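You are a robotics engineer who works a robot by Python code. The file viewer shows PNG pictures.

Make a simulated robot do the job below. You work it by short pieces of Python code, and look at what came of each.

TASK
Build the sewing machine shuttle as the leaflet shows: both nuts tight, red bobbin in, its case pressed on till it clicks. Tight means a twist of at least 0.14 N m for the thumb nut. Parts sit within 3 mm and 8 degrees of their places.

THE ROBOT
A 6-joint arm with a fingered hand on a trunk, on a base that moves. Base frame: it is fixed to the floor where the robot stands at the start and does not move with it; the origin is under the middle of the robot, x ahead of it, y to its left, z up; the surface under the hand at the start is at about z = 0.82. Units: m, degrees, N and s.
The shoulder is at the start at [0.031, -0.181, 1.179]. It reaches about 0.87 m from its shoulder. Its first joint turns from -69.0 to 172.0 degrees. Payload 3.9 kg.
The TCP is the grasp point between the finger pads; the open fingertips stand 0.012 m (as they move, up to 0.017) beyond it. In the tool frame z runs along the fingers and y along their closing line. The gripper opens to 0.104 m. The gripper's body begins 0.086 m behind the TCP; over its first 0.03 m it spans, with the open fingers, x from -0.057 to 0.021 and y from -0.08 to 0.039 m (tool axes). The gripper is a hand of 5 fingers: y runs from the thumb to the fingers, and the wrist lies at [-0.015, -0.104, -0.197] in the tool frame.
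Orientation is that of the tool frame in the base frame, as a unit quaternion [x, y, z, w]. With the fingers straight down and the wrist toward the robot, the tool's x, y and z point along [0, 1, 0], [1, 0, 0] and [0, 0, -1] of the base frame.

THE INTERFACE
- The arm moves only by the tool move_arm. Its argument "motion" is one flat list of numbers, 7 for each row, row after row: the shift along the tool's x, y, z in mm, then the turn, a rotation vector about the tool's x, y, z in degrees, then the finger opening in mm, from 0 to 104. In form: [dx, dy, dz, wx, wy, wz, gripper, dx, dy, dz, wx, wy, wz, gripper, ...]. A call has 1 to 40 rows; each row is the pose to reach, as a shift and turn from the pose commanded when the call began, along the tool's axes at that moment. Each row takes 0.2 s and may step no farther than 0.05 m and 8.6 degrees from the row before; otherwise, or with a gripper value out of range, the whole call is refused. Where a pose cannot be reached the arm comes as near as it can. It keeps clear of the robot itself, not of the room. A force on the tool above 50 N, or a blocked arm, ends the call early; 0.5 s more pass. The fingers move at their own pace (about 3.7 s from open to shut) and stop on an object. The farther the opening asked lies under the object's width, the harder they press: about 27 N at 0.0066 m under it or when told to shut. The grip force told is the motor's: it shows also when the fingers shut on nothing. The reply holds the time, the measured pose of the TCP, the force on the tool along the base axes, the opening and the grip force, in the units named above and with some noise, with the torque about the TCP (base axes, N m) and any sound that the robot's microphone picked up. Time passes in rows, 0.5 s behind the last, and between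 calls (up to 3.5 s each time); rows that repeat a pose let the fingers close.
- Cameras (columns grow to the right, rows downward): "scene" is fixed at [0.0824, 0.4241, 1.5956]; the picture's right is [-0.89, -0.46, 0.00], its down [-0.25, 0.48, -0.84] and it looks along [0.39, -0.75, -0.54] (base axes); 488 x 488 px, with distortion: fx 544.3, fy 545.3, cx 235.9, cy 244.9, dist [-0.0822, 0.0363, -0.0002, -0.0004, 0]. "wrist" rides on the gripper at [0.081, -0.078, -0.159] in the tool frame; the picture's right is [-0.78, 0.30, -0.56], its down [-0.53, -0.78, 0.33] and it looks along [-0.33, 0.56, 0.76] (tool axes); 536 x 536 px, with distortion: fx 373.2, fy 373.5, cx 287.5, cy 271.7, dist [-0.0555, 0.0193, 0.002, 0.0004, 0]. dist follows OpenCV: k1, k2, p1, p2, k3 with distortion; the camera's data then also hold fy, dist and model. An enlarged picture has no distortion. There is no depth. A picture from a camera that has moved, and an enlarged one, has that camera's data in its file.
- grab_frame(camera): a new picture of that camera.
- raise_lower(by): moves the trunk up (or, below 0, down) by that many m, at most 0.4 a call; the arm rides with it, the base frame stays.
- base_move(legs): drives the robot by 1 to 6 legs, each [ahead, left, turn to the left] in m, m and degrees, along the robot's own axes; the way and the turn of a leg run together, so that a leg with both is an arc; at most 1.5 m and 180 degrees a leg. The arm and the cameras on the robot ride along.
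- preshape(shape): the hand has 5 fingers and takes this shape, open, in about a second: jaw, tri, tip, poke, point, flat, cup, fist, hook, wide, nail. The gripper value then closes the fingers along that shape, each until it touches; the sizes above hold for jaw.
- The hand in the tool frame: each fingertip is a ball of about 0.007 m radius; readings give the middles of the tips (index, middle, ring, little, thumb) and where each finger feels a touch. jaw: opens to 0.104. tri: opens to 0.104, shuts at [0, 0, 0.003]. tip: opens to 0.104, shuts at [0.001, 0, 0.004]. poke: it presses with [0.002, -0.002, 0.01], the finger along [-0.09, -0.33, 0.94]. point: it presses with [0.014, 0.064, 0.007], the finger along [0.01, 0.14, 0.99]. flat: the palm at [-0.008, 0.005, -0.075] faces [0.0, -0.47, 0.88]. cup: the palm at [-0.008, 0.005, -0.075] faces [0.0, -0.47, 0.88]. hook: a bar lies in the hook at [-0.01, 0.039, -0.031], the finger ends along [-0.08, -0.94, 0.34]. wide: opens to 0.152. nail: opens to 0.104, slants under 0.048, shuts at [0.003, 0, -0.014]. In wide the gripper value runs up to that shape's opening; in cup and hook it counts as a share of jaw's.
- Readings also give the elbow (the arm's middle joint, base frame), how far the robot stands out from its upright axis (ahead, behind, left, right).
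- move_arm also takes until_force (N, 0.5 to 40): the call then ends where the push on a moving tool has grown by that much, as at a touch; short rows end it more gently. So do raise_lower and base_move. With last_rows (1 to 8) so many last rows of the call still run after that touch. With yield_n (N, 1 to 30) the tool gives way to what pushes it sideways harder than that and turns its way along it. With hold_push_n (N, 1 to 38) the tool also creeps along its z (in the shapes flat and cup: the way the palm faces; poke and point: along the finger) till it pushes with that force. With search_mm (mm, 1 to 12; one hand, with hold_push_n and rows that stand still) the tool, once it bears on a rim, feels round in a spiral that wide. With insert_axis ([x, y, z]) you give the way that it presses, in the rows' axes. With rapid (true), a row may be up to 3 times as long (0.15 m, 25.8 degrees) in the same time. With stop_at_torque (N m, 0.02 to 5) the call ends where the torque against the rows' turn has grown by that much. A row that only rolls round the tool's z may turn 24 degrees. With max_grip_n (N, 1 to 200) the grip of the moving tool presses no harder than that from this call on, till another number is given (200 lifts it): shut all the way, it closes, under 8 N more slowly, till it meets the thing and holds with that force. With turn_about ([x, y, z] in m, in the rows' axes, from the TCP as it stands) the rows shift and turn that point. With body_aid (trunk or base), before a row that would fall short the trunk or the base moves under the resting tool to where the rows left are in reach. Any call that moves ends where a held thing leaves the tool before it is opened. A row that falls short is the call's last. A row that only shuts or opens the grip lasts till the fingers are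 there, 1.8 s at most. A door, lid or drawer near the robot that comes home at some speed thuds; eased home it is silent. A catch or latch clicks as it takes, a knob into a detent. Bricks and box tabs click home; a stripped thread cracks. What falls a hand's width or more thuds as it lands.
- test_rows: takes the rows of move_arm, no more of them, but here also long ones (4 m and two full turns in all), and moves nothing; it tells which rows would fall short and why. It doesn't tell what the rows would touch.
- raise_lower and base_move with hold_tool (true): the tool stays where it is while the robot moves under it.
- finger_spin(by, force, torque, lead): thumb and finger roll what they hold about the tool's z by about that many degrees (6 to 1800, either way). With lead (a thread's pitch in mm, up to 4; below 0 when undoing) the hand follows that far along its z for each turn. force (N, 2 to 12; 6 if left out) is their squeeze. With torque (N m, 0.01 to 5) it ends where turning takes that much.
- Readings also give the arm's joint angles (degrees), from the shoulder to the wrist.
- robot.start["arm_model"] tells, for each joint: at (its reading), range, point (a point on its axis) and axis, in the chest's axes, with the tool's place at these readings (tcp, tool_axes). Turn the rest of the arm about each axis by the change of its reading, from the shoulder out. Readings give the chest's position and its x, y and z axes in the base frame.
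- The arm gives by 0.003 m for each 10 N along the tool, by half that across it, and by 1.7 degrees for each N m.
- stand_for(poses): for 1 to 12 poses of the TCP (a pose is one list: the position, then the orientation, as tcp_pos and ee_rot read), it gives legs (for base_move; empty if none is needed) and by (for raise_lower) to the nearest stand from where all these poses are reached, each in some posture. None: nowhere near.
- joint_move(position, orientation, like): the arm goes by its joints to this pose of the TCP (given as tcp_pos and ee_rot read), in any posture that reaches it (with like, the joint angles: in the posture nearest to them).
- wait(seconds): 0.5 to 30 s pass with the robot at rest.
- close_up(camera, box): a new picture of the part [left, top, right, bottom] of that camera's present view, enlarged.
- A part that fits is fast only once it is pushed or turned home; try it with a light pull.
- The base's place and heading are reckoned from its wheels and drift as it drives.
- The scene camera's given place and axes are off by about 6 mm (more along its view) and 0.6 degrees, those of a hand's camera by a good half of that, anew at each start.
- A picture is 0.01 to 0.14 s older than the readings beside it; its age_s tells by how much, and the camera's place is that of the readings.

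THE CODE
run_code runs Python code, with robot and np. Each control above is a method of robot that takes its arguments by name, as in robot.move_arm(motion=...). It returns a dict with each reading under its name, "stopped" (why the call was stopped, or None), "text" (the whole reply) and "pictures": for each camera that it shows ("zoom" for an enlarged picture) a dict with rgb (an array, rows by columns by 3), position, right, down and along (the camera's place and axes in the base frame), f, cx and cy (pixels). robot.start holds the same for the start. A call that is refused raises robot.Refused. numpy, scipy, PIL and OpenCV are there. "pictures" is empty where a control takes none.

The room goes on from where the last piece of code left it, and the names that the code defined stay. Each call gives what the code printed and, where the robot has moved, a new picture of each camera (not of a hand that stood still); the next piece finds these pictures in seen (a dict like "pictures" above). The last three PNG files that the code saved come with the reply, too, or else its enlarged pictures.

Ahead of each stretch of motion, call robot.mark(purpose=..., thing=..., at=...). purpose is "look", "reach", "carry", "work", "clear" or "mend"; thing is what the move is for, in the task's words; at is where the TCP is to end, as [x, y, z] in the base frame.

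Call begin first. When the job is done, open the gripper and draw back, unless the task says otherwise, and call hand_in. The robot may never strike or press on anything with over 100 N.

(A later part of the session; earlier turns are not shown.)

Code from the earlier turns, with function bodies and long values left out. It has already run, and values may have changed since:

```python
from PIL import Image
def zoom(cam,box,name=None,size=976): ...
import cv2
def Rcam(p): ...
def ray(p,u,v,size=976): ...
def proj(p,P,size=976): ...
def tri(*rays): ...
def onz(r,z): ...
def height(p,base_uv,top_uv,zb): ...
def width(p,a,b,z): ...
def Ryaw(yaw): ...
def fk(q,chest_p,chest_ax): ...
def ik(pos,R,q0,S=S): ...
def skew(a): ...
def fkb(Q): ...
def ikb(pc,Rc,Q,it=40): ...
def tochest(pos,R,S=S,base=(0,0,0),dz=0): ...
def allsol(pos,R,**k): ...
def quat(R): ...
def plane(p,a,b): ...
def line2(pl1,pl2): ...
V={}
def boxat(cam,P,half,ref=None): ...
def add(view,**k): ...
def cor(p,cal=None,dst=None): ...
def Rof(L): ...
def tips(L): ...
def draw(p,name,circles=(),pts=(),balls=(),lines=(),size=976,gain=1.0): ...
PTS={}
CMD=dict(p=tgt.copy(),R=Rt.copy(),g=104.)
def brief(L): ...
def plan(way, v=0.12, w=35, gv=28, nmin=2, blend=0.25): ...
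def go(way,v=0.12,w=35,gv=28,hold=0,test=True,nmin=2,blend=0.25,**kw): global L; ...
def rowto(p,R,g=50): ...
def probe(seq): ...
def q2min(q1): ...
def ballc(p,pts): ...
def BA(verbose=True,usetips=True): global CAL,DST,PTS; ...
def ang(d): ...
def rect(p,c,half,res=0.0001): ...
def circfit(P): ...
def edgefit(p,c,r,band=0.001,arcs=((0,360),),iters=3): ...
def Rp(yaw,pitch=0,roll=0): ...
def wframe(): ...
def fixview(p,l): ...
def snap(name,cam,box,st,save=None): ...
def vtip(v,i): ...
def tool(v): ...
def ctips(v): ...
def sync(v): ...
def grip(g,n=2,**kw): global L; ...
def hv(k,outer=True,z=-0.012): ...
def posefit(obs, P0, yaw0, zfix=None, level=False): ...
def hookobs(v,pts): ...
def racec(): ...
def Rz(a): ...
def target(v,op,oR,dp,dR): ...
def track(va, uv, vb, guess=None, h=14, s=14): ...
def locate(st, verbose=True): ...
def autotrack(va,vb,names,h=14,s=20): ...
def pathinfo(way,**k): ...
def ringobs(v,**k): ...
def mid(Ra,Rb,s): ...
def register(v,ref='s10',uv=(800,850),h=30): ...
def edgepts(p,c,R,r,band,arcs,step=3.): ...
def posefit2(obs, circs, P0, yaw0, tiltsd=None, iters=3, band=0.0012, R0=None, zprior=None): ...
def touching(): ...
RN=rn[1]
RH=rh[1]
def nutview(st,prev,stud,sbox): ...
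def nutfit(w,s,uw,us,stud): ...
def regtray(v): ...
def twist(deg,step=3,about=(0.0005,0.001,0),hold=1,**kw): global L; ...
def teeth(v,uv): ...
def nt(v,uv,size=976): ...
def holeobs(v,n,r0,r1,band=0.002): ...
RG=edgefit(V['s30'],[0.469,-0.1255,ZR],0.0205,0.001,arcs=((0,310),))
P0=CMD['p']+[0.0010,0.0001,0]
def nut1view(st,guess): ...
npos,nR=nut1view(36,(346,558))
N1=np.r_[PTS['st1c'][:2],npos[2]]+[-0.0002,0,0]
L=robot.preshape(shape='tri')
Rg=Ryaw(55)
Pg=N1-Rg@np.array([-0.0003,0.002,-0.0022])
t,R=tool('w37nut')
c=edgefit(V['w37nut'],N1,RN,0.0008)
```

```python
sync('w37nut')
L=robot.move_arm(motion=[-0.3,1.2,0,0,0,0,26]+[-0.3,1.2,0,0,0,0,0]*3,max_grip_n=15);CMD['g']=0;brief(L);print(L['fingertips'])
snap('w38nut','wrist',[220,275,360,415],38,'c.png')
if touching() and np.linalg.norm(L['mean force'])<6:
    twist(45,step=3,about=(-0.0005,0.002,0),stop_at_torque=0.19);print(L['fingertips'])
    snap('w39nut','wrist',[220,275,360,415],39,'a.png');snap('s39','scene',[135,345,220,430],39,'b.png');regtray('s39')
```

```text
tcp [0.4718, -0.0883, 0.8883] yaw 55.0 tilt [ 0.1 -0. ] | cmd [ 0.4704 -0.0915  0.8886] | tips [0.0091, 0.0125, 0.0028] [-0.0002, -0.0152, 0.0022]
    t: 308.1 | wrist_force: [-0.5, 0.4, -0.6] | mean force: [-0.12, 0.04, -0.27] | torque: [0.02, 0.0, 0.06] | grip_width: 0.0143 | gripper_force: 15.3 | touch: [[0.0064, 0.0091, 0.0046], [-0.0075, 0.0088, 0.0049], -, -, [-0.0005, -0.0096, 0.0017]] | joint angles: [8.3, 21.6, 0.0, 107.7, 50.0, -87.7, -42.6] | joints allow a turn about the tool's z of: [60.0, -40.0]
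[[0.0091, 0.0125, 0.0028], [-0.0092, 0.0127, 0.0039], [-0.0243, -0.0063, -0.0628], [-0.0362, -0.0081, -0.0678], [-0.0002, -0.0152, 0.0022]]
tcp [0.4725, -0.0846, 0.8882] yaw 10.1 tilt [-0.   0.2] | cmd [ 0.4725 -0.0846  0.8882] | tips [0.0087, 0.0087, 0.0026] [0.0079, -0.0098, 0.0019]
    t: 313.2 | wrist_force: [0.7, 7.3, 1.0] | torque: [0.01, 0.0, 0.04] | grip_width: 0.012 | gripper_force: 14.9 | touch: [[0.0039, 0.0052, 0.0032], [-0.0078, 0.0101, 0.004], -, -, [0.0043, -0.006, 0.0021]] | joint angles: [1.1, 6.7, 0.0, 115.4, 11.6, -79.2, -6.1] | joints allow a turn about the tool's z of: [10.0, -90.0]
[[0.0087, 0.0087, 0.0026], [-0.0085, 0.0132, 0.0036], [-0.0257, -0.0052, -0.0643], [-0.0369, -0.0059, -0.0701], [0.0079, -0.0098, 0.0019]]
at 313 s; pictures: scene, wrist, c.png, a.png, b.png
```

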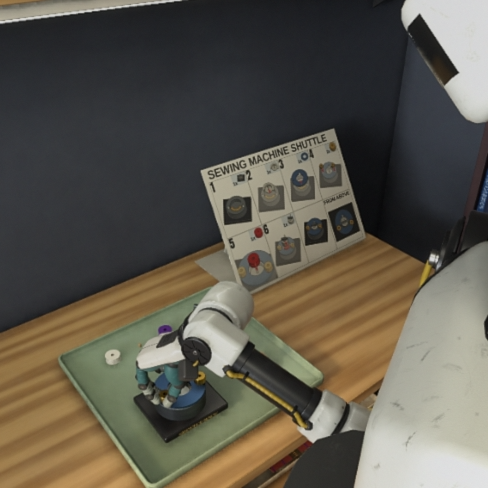

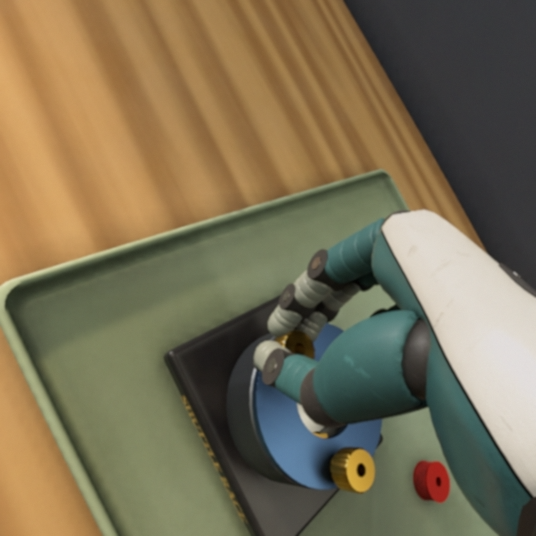

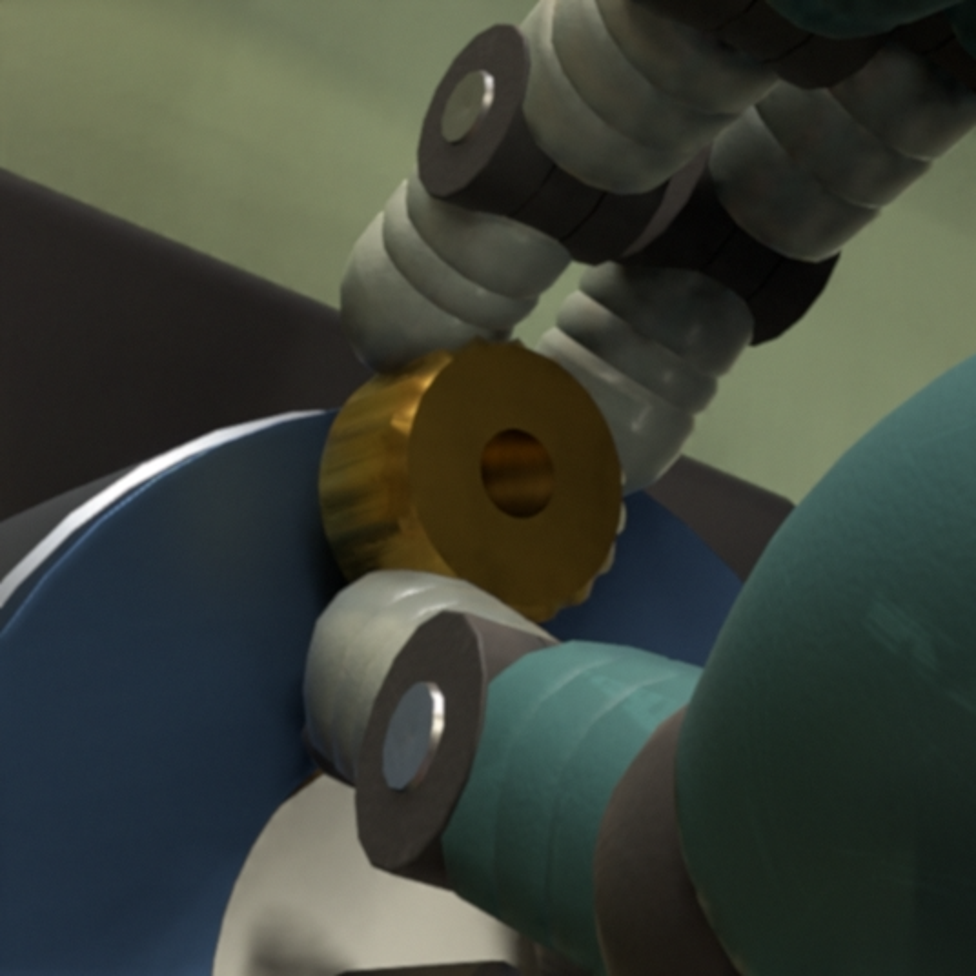

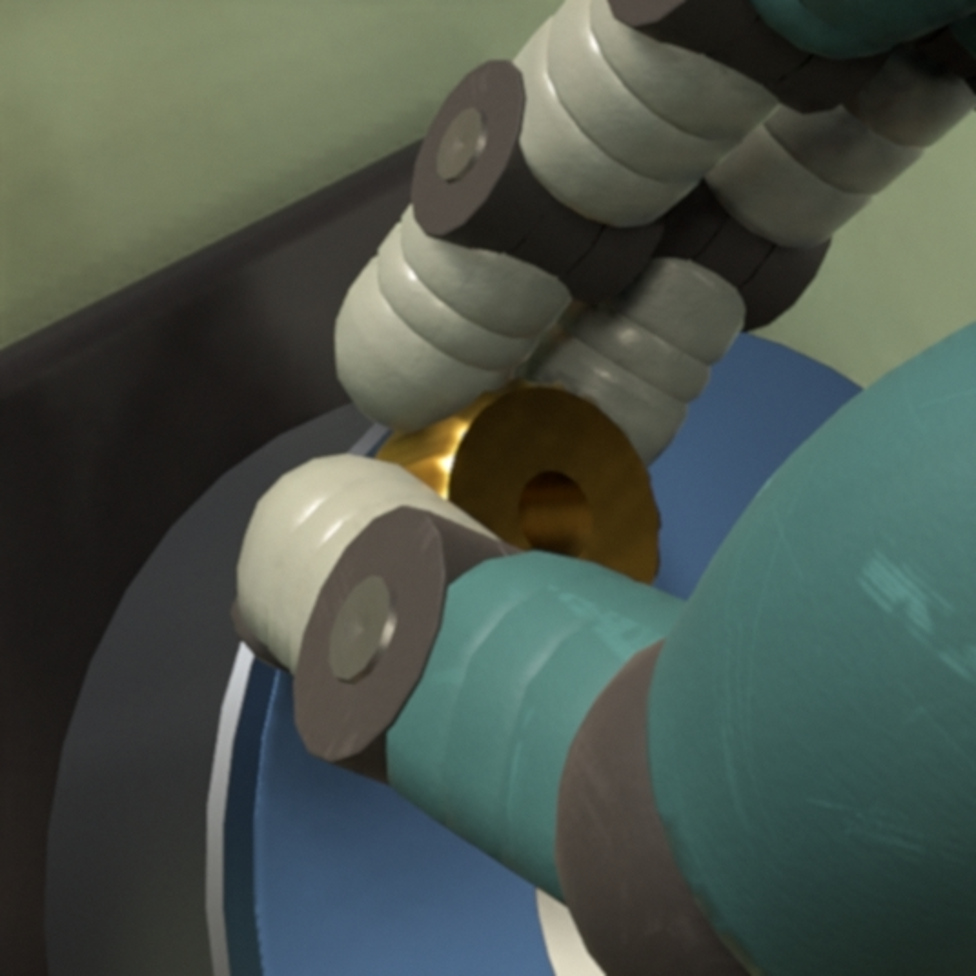

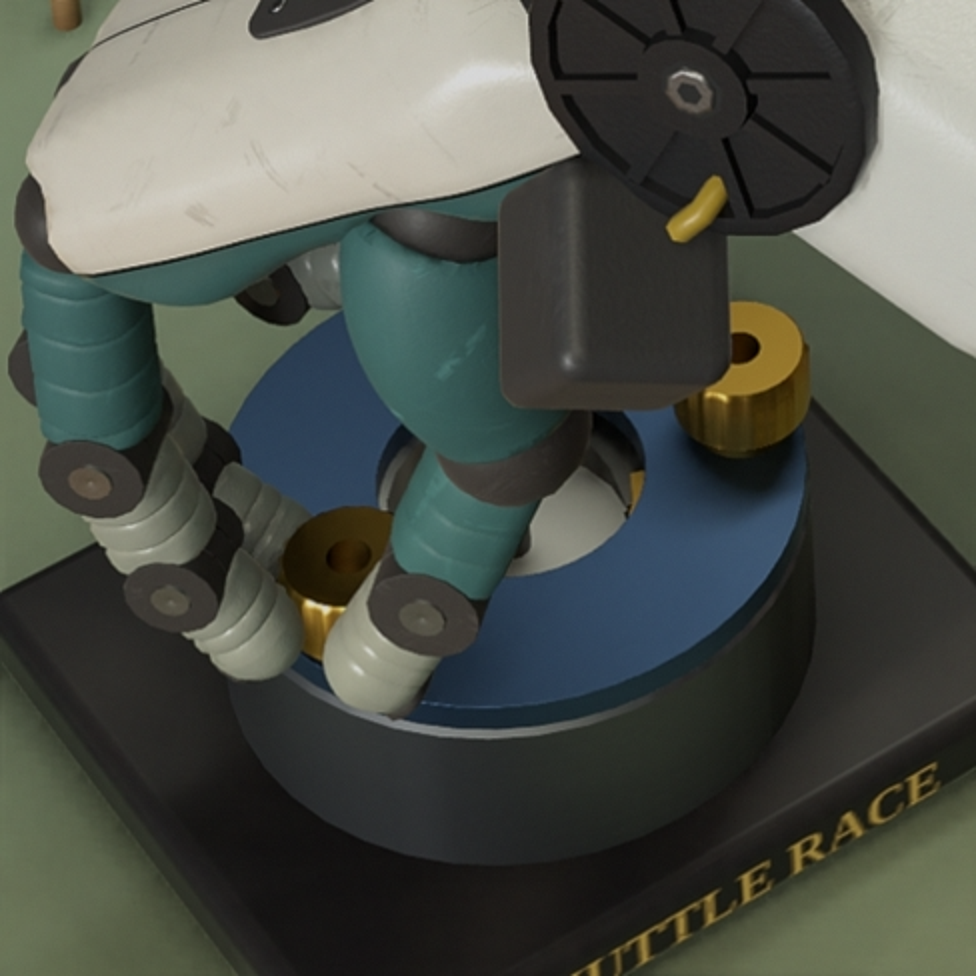

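```python
grip(30,2,max_grip_n=12)
CMD['p']=np.array(L['tcp_pos']);CMD['R']=Rof(L)
def nutin(st,N,save='a.png'):
    v='w%dnut'%st;snap(v,'wrist',[220,275,360,415],st,save)
    t,R=tool(v);best=None
    for dx in (-.002,0,.002):
        for dy in (-.002,0,.002):
            c=edgefit(V[v],N+[dx,dy,0],RH,0.0012,iters=4)
            sc_=abs(c[1]-RH)*1000+c[2]
            if best is None or sc_<best[0]: best=(sc_,c)
    c=best[1];d=(c[0]-t)@R;print('nut in tool',(d*1000).round(1),c[1:]);return d,c[0]
d,c=nutin(40,N1)
sync('w40nut')
Rg=Ryaw(52);Pg=c-Rg@np.array([0.0,0.001,-0.0025])
go([(Pg,Rg,30)])
d,c=nutin(41,N1);snap('s41','scene',[135,345,220,430],41,'b.png');regtray('s41');print(L['fingertips'])
print(track('s37',(348,557.5),'s41',h=12),track('s37',(738,348),'s41',h=12),track('s37',(388,364),'s41',h=12))
```

```text
tcp [0.471, -0.0828, 0.8869] yaw 10.0 tilt [0.1 0.5] | cmd [ 0.4725 -0.0846  0.8882] | tips [0.0083, 0.0217, 0.0042] [-0.0003, -0.0235, 0.0026]
    t: 315.8 | wrist_force: [-0.4, -0.2, -0.1] | mean force: [-0.04, 0.94, 0.4] | torque: [0.01, 0.01, 0.02] | grip_width: 0.03 | gripper_force: 0.1 | touch: [-, -, -, -, [0.0018, -0.0265, 0.0116]] | joint angles: [1.1, 6.3, 0.0, 115.4, 11.4, -79.1, -6.1] | joints allow a turn about the tool's z of: [10.0, -90.0]
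nut in tool [-5.7 -0.5 -3.9] (np.float64(0.00333), 0.008, 120)
tcp [0.4709, -0.0942, 0.89] yaw 51.9 tilt [ 0.1 -0.5] | cmd [ 0.4708 -0.0897  0.8887] | tips [0.0083, 0.0217, 0.0042] [-0.0003, -0.0235, 0.0026]
    t: 317.9 | wrist_force: [0.4, -0.5, 0.0] | torque: [0.0, 0.04, -0.01] | grip_width: 0.0299 | gripper_force: 0.1 | joint angles: [7.4, 21.8, 0.0, 108.8, 48.1, -86.5, -39.8] | joints allow a turn about the tool's z of: [60.0, -50.0]
nut in tool [ 1.2  5.1 -0.7] (np.float64(0.00338), 0.001, 119)
[[0.0083, 0.0217, 0.0042], [-0.0087, 0.0226, 0.0046], [-0.0248, -0.0067, -0.0565], [-0.0351, -0.0081, -0.0624], [-0.0003, -0.0235, 0.0026]]
(array([347.9051, 556.3941]), 0.98) (array([738.1662, 347.4486]), 0.99) (array([388.2383, 362.8849]), 0.99)
at 318 s; pictures: scene, wrist, a.png, b.png
```

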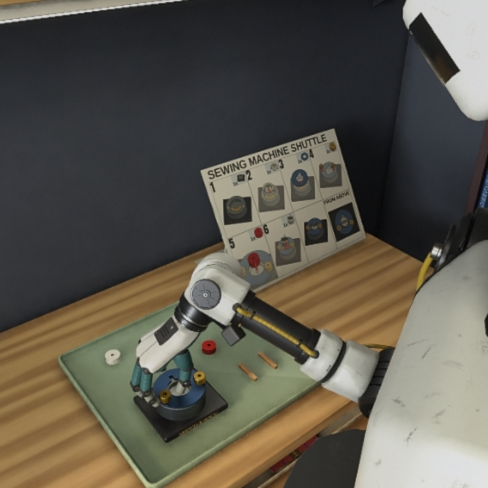

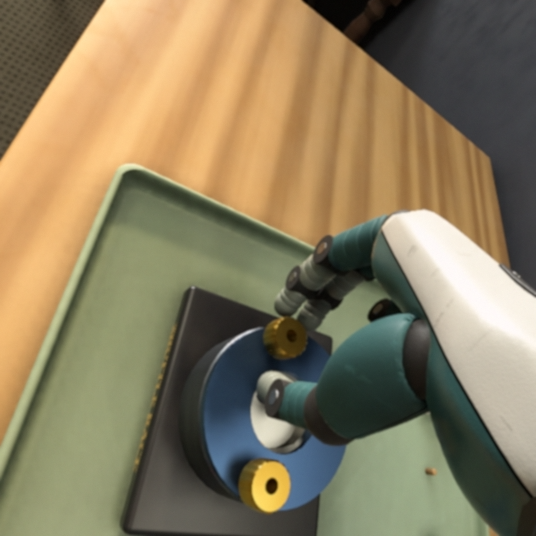

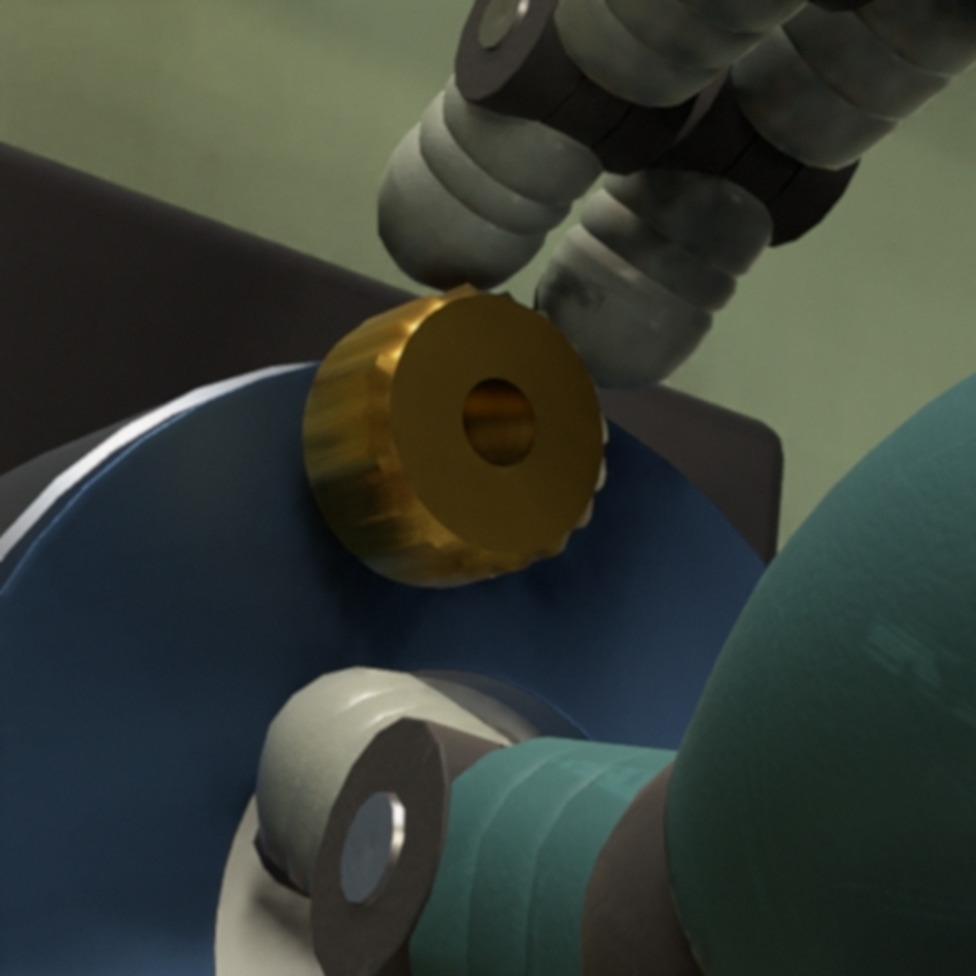

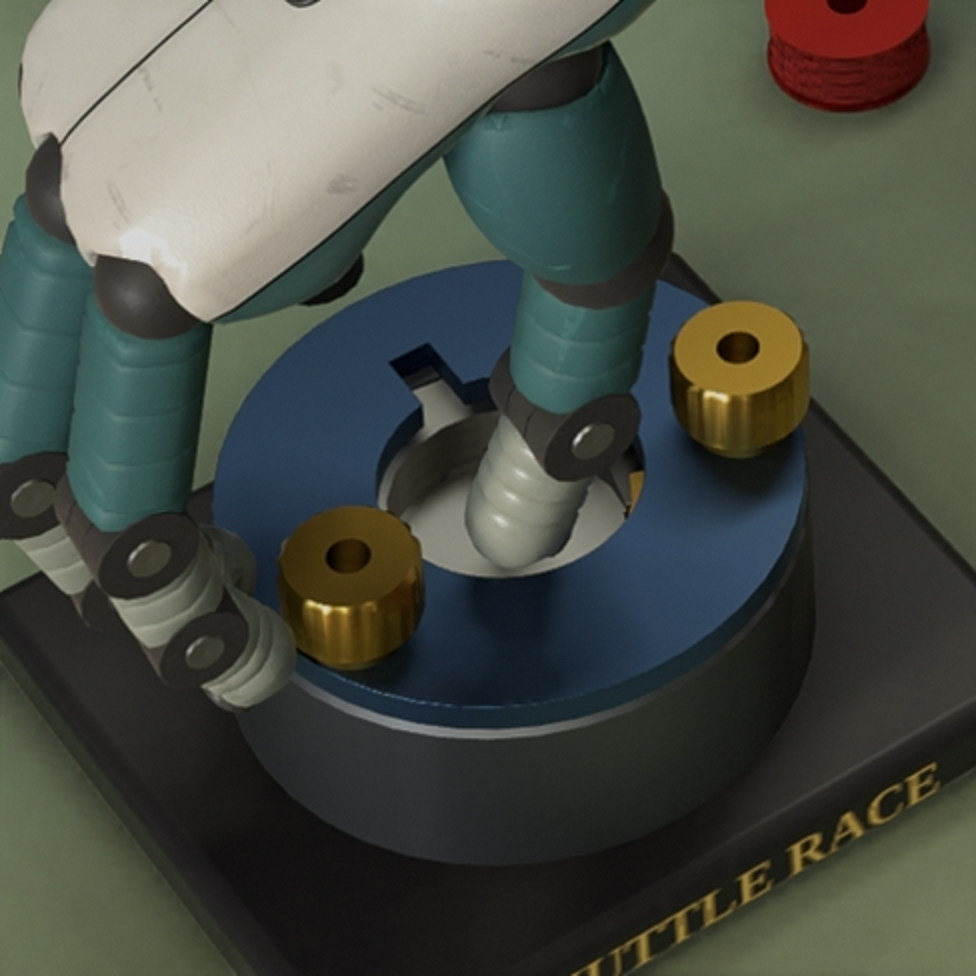

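```python
snap('w41n2','wrist',[215,440,311,536],41,'a.png');snap('w41far','wrist',[385,410,475,500],41,'b.png')
snap('w41race','wrist',[175,300,375,500],41,'c.png')
def cray(v,c,r,band=0.002):
    c,r,m,n=edgefit(V[v],c,r,band);c,r,m,n=edgefit(V[v],c,r,0.0005);q=cor(V[v]);d=c-q['position'];return q['position'],d/np.linalg.norm(d)
print('n1',tri(cray('w41nut',c,RN,0.0005),cray('s41',N1,RN,0.001)))
print('n2',tri(cray('w41n2',PTS['n2c'],RN),cray('s41',PTS['n2c'],RN,0.001)))
def ringray(v,arcs):
    c,r,m,n=edgefit(V[v],RG[0],0.0452,0.002,arcs=arcs);c,r,m,n=edgefit(V[v],c,r,0.0006,arcs=arcs);q=cor(V[v]);d=c-q['position'];print(c,r,m);return q['position'],d/np.linalg.norm(d)
```

```text
n1 (array([ 0.4727, -0.0888,  0.8922]), [np.float64(0.36), np.float64(0.36)])
n2 (array([ 0.4426, -0.1511,  0.8917]), [np.float64(0.25), np.float64(0.25)])
at 318 s; pictures: a.png, b.png, c.png
```

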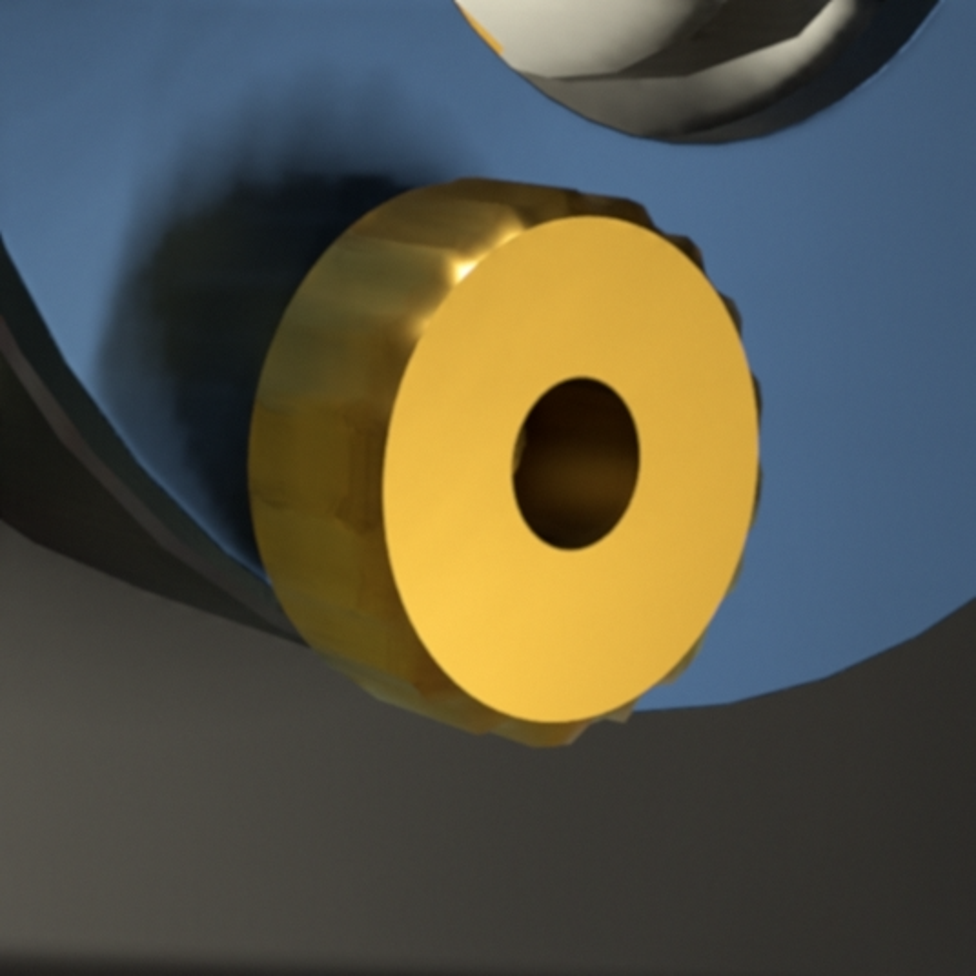

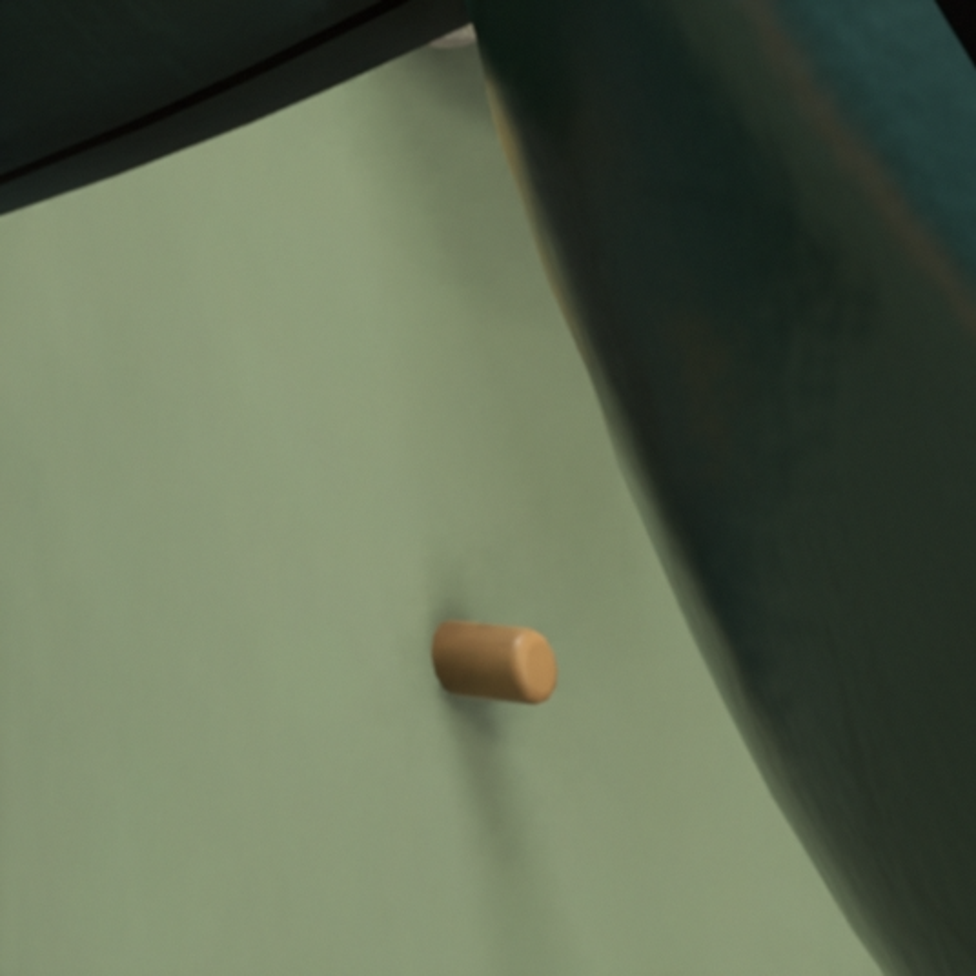

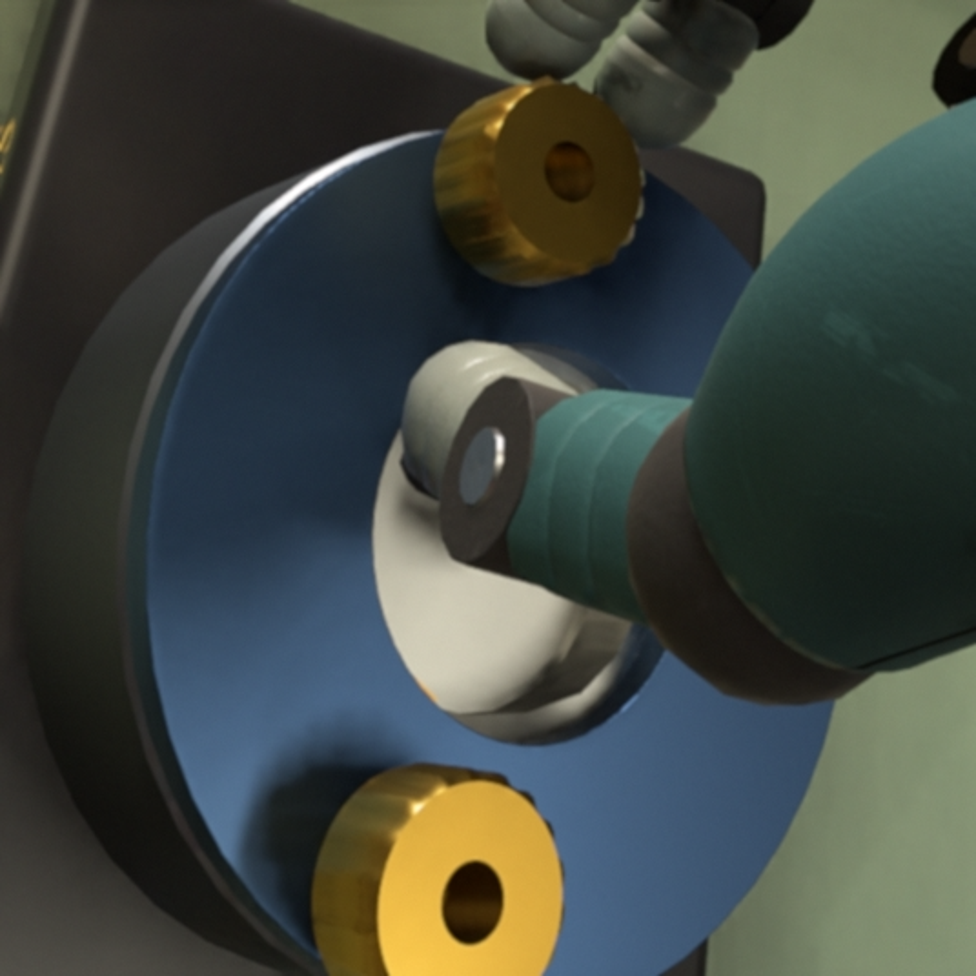

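```python
rr=tri(ringray('w41race',((10,45),(110,185),(255,300))),ringray('s41',((-80,60),(110,200))));print('ring',rr)
def polar(v,N):
    c,r,*_=edgefit(V[v],N,RH,0.0012,iters=4);c,r,*_=edgefit(V[v],c,RN*r/RH,0.0004)
    th=np.radians(np.arange(-180,180,0.375));rs=np.linspace(1.25,0.85,110)*r
    X=c+np.stack([np.outer(rs,np.cos(th)),np.outer(rs,np.sin(th)),np.zeros((110,len(th)))],-1)
    uv=proj(cor(V[v]),X.reshape(-1,3),None).astype('f4')
    im=cv2.remap(V[v]['rgb'],uv[:,0].reshape(110,-1),uv[:,1].reshape(110,-1),cv2.INTER_CUBIC)
    im=np.clip(255*(im/255.)**0.7*1.15,0,255).astype(np.uint8);cv2.putText(im,v,(2,105),0,0.45,(255,255,255));return im
def strip(lst,f): 
    im=np.vstack([polar(v,onz(ray(cor(V[v]),*uv),z)) for v,uv,z in lst])
    im[:,::48][::3]=(0,255,255);Image.fromarray(im).save(f)
strip([('w37nut',(528,449),.8912),('w38nut',(517,473),.8912),('w41nut',(499,421),.8912),('w25nut',(584,398),.891),('w26nut',(553,423),.891),('w27nut',(566,443),.891),('w28nut',(552,432),.891),('w34n2',(547,491),.8904)],'a.png')
```

```text
[ 0.4697 -0.1257  0.875 ] 0.04568 0.07
[ 0.4689 -0.1263  0.875 ] 0.0453 0.059
ring (array([ 0.4685, -0.1254,  0.8763]), [np.float64(0.25), np.float64(0.25)])
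at 318 s; pictures: a.png
```

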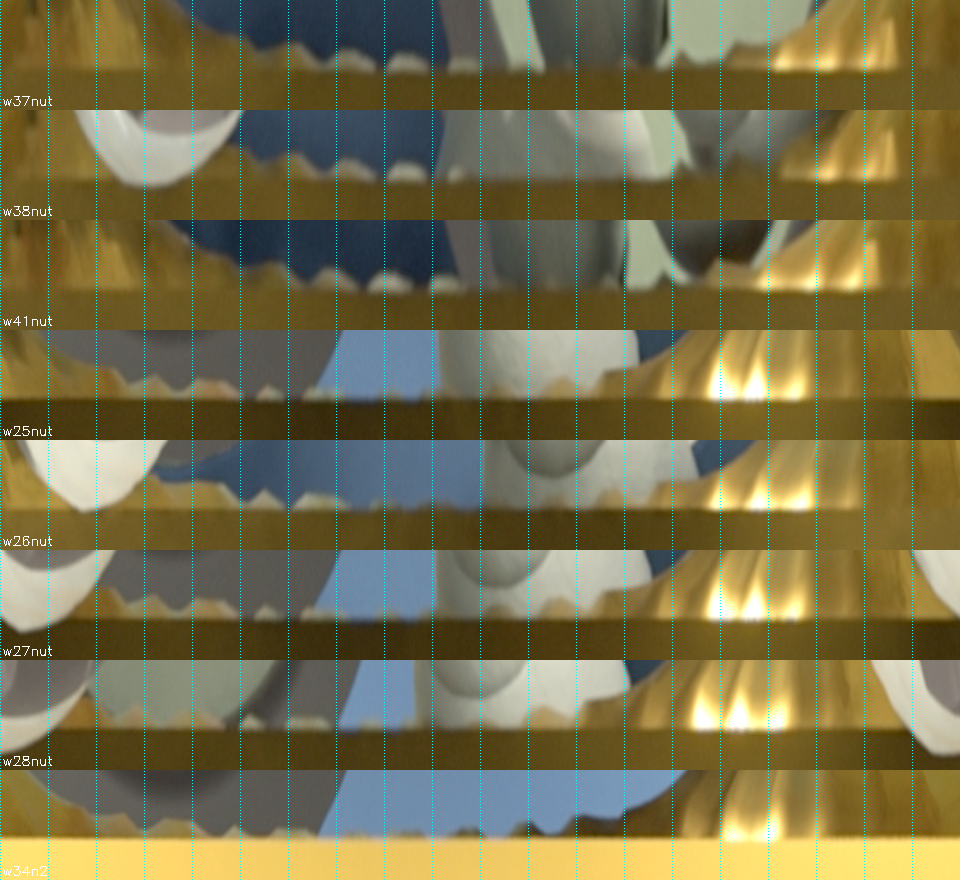

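```python
L=robot.move_arm(motion=[0.5,2,0.3,0,0,0,28]+[1.0,3.8,0.6,0,0,0,24]+[1.0,3.8,0.6,0,0,0,0]*2,max_grip_n=22);CMD['g']=0;brief(L)
if touching() and np.linalg.norm(L['wrist_force'])<5:
    twist(18,step=3,about=(0.0004,0.0004,0),hold=0,stop_at_torque=0.21);print(L['fingertips'])
grip(28,2,max_grip_n=6)
d,c=nutin(42,N1);snap('s42','scene',[135,345,220,430],42,'b.png');regtray('s42')
strip([('w37nut',(528,449),.8912),('w41nut',(499,421),.8912),('w42nut',proj(cor(V['w42nut']),c)[0],.8912)],'c.png')
```

```text
tcp [0.4748, -0.0883, 0.888] yaw 52.1 tilt [ 0.1 -0.4] | cmd [ 0.4708 -0.0897  0.8887] | tips [0.0091, 0.0114, 0.0041] [0.0002, -0.0159, 0.0019]
    t: 320.3 | wrist_force: [0.9, 1.0, 0.3] | mean force: [1.22, 1.54, 0.1] | torque: [0.04, -0.02, 0.05] | grip_width: 0.0115 | gripper_force: 21.8 | touch: [[0.0062, 0.0086, 0.0039], [-0.0056, 0.0072, 0.0039], -, -, [-0.0003, -0.0106, 0.0018]] | joint angles: [7.8, 20.7, 0.0, 108.5, 47.3, -86.9, -40.1] | joints allow a turn about the tool's z of: [60.0, -50.0]
tcp [0.4731, -0.0896, 0.8892] yaw 34.3 tilt [0.2 0. ] | cmd [ 0.4731 -0.0896  0.8892] | tips [0.008, 0.0119, 0.0042] [-0.0021, -0.0146, 0.002]
    t: 322.0 | wrist_force: [0.4, 3.6, -0.7] | torque: [0.05, -0.05, 0.13] | grip_width: 0.0109 | gripper_force: 21.6 | touch: [[0.0071, 0.0083, 0.0042], [-0.0073, 0.0057, 0.0027], -, -, [-0.0015, -0.0109, 0.0021]] | joint angles: [3.6, 17.5, 0.0, 113.0, 35.2, -81.5, -24.4] | joints allow a turn about the tool's z of: [40.0, -60.0]
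[[0.008, 0.0119, 0.0042], [-0.0105, 0.0104, 0.0032], [-0.0256, -0.005, -0.0657], [-0.0375, -0.0058, -0.0698], [-0.0021, -0.0146, 0.002]]
tcp [0.4716, -0.0899, 0.89] yaw 34.2 tilt [ 0.3 -0.2] | cmd [ 0.4731 -0.0896  0.8892] | tips [0.0084, 0.0207, 0.0043] [0.0001, -0.0215, 0.0037]
    t: 323.5 | wrist_force: [1.1, 1.1, 1.6] | mean force: [0.35, 1.03, -0.77] | torque: [-0.01, 0.0, 0.01] | grip_width: 0.0288 | gripper_force: 0.0 | joint angles: [3.6, 17.4, 0.0, 113.1, 34.8, -81.6, -24.4] | joints allow a turn about the tool's z of: [40.0, -60.0]
nut in tool [ 0.6  1.5 -1.7] (np.float64(0.00336), 0.003, 119)
at 324 s; pictures: scene, wrist, a.png, b.png, c.png
```

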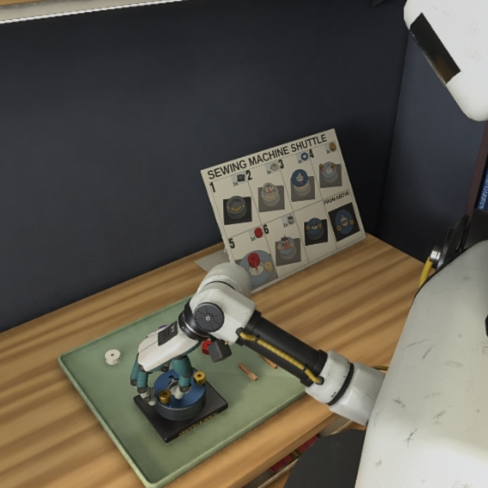

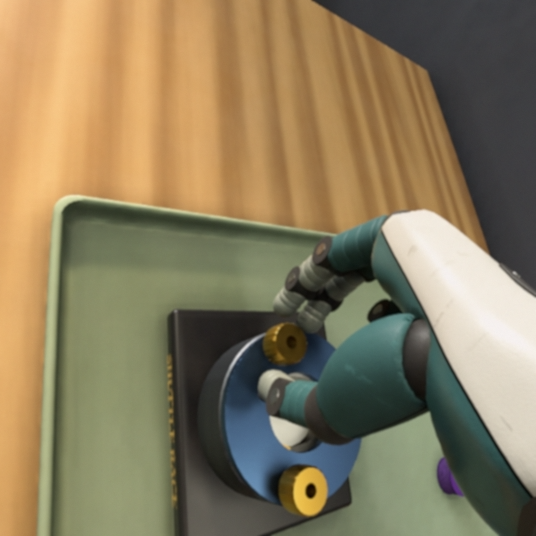

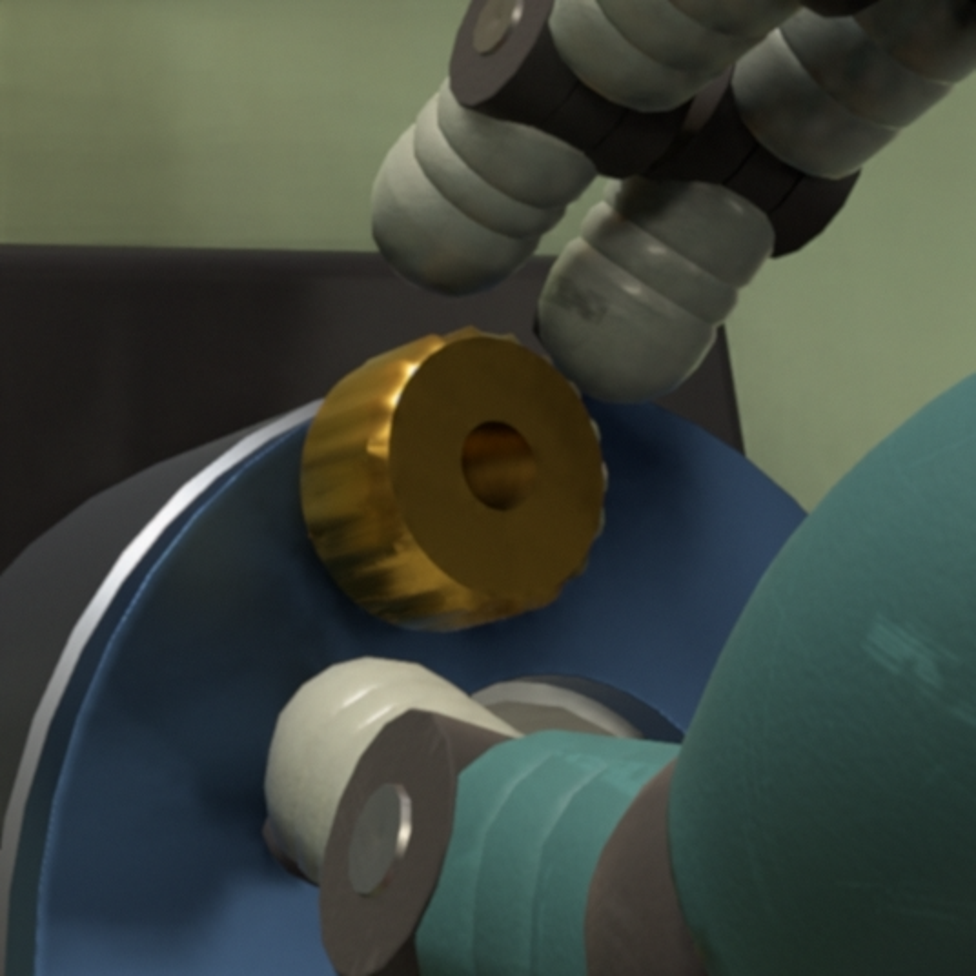

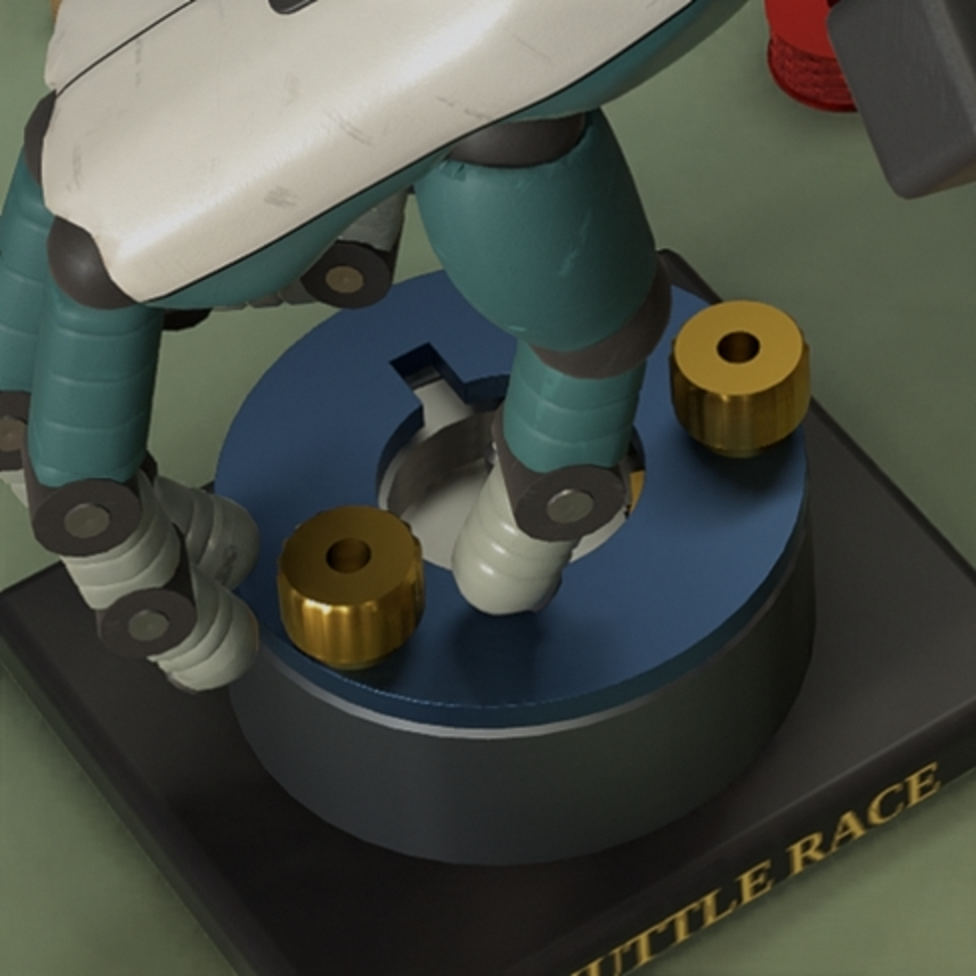

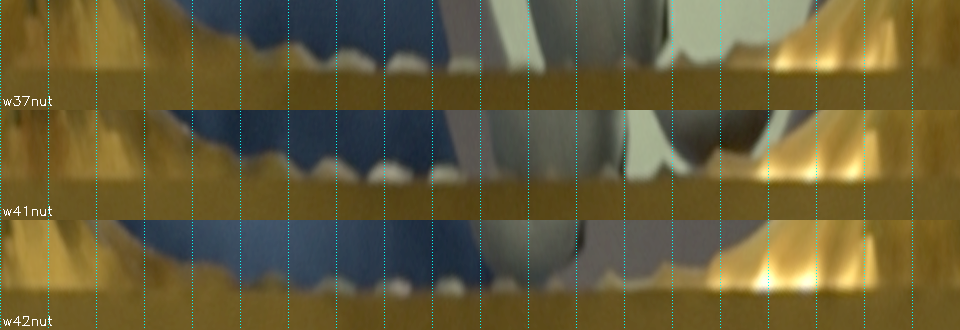

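```python
def tighten(shift,force=22,steps=(10,8,8),target=0.19,about=(0.0004,0.0006,0)):
    global L
    s=list(shift)
    L=robot.move_arm(motion=s+[0,0,0,24]+(s+[0,0,0,0])*2,max_grip_n=force);CMD['g']=0
    print('grip',L['gripper_force'],L['wrist_force'],L['torque'],[L['fingertips'][i] for i in (0,1,4)])
    for a in steps:
        if not touching() or np.linalg.norm(L['wrist_force'][:2])>5.5: print('abort');break
        n=int(np.ceil(a/3.5))
        L=robot.move_arm(motion=np.ravel([[0,0,0,0,0,a*i/n,0] for i in range(1,n+1)]).tolist(),turn_about=list(about),stop_at_torque=0.24)
        R=Rof(L);print('yaw %.1f'%ang(R[:,1]),'Tz',L['torque'][2],'F tool',(np.array(L['wrist_force'])@R).round(1),'grip',L['gripper_force'],[L['fingertips'][i] for i in (0,1,4)],L['stopped'],[l for l in L['text'].split('\n') if 'sound' in l or 'heard' in l])
        if L['torque'][2]>=target or L['stopped']: break
    grip(28,2,max_grip_n=6)
tighten((0.2,0.6,0.4))
d,c=nutin(43,N1);snap('s43','scene',[135,345,220,430],43,'b.png');regtray('s43')
NV=[('w37nut',(528,449),.8912),('w41nut',(499,421),.8912),('w42nut',(498,465),.8912),('w43nut',proj(cor(V['w43nut']),c)[0],.8912)]
strip(NV,'c.png')
```

```text
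grip 15.6 [1.0, 0.2, -0.7] [0.0, -0.02, 0.01] [[0.0085, 0.0127, 0.0038], [-0.0101, 0.0099, 0.0039], [-0.0008, -0.0162, 0.0019]]
yaw 24.2 Tz 0.08 F tool [ 0.9  0.5 -0.1] grip 22.2 [[0.0087, 0.0119, 0.004], [-0.0098, 0.0106, 0.0032], [-0.0008, -0.0162, 0.0019]] None []
yaw 16.3 Tz 0.05 F tool [-0.5 -0.4  0. ] grip 21.6 [[0.0104, 0.0111, 0.0034], [-0.0091, 0.0109, 0.0035], [-0.0019, -0.0147, 0.001]] None []
yaw 8.3 Tz 0.16 F tool [-1.7 -0.6  0.4] grip 21.8 [[0.0104, 0.0111, 0.0034], [-0.0097, 0.0098, 0.0042], [-0.003, -0.0149, 0.0021]] None []
tcp [0.4722, -0.0896, 0.8892] yaw 8.0 tilt [ 0.2 -0.5] | cmd [ 0.4731 -0.0896  0.8892] | tips [0.0087, 0.0215, 0.0053] [0.0001, -0.0224, 0.0027]
    t: 330.4 | wrist_force: [-1.1, -0.3, -0.3] | mean force: [0.19, 0.16, -0.22] | torque: [-0.02, 0.02, -0.01] | grip_width: 0.0292 | gripper_force: 0.1 | joint angles: [1.1, 6.2, 0.0, 115.2, 9.4, -78.7, -4.8] | joints allow a turn about the tool's z of: [10.0, -90.0]
nut in tool [ 0.1  0.3 -1.6] (np.float64(0.00337), 0.003, 120)
at 330 s; pictures: scene, wrist, a.png, b.png, c.png
```

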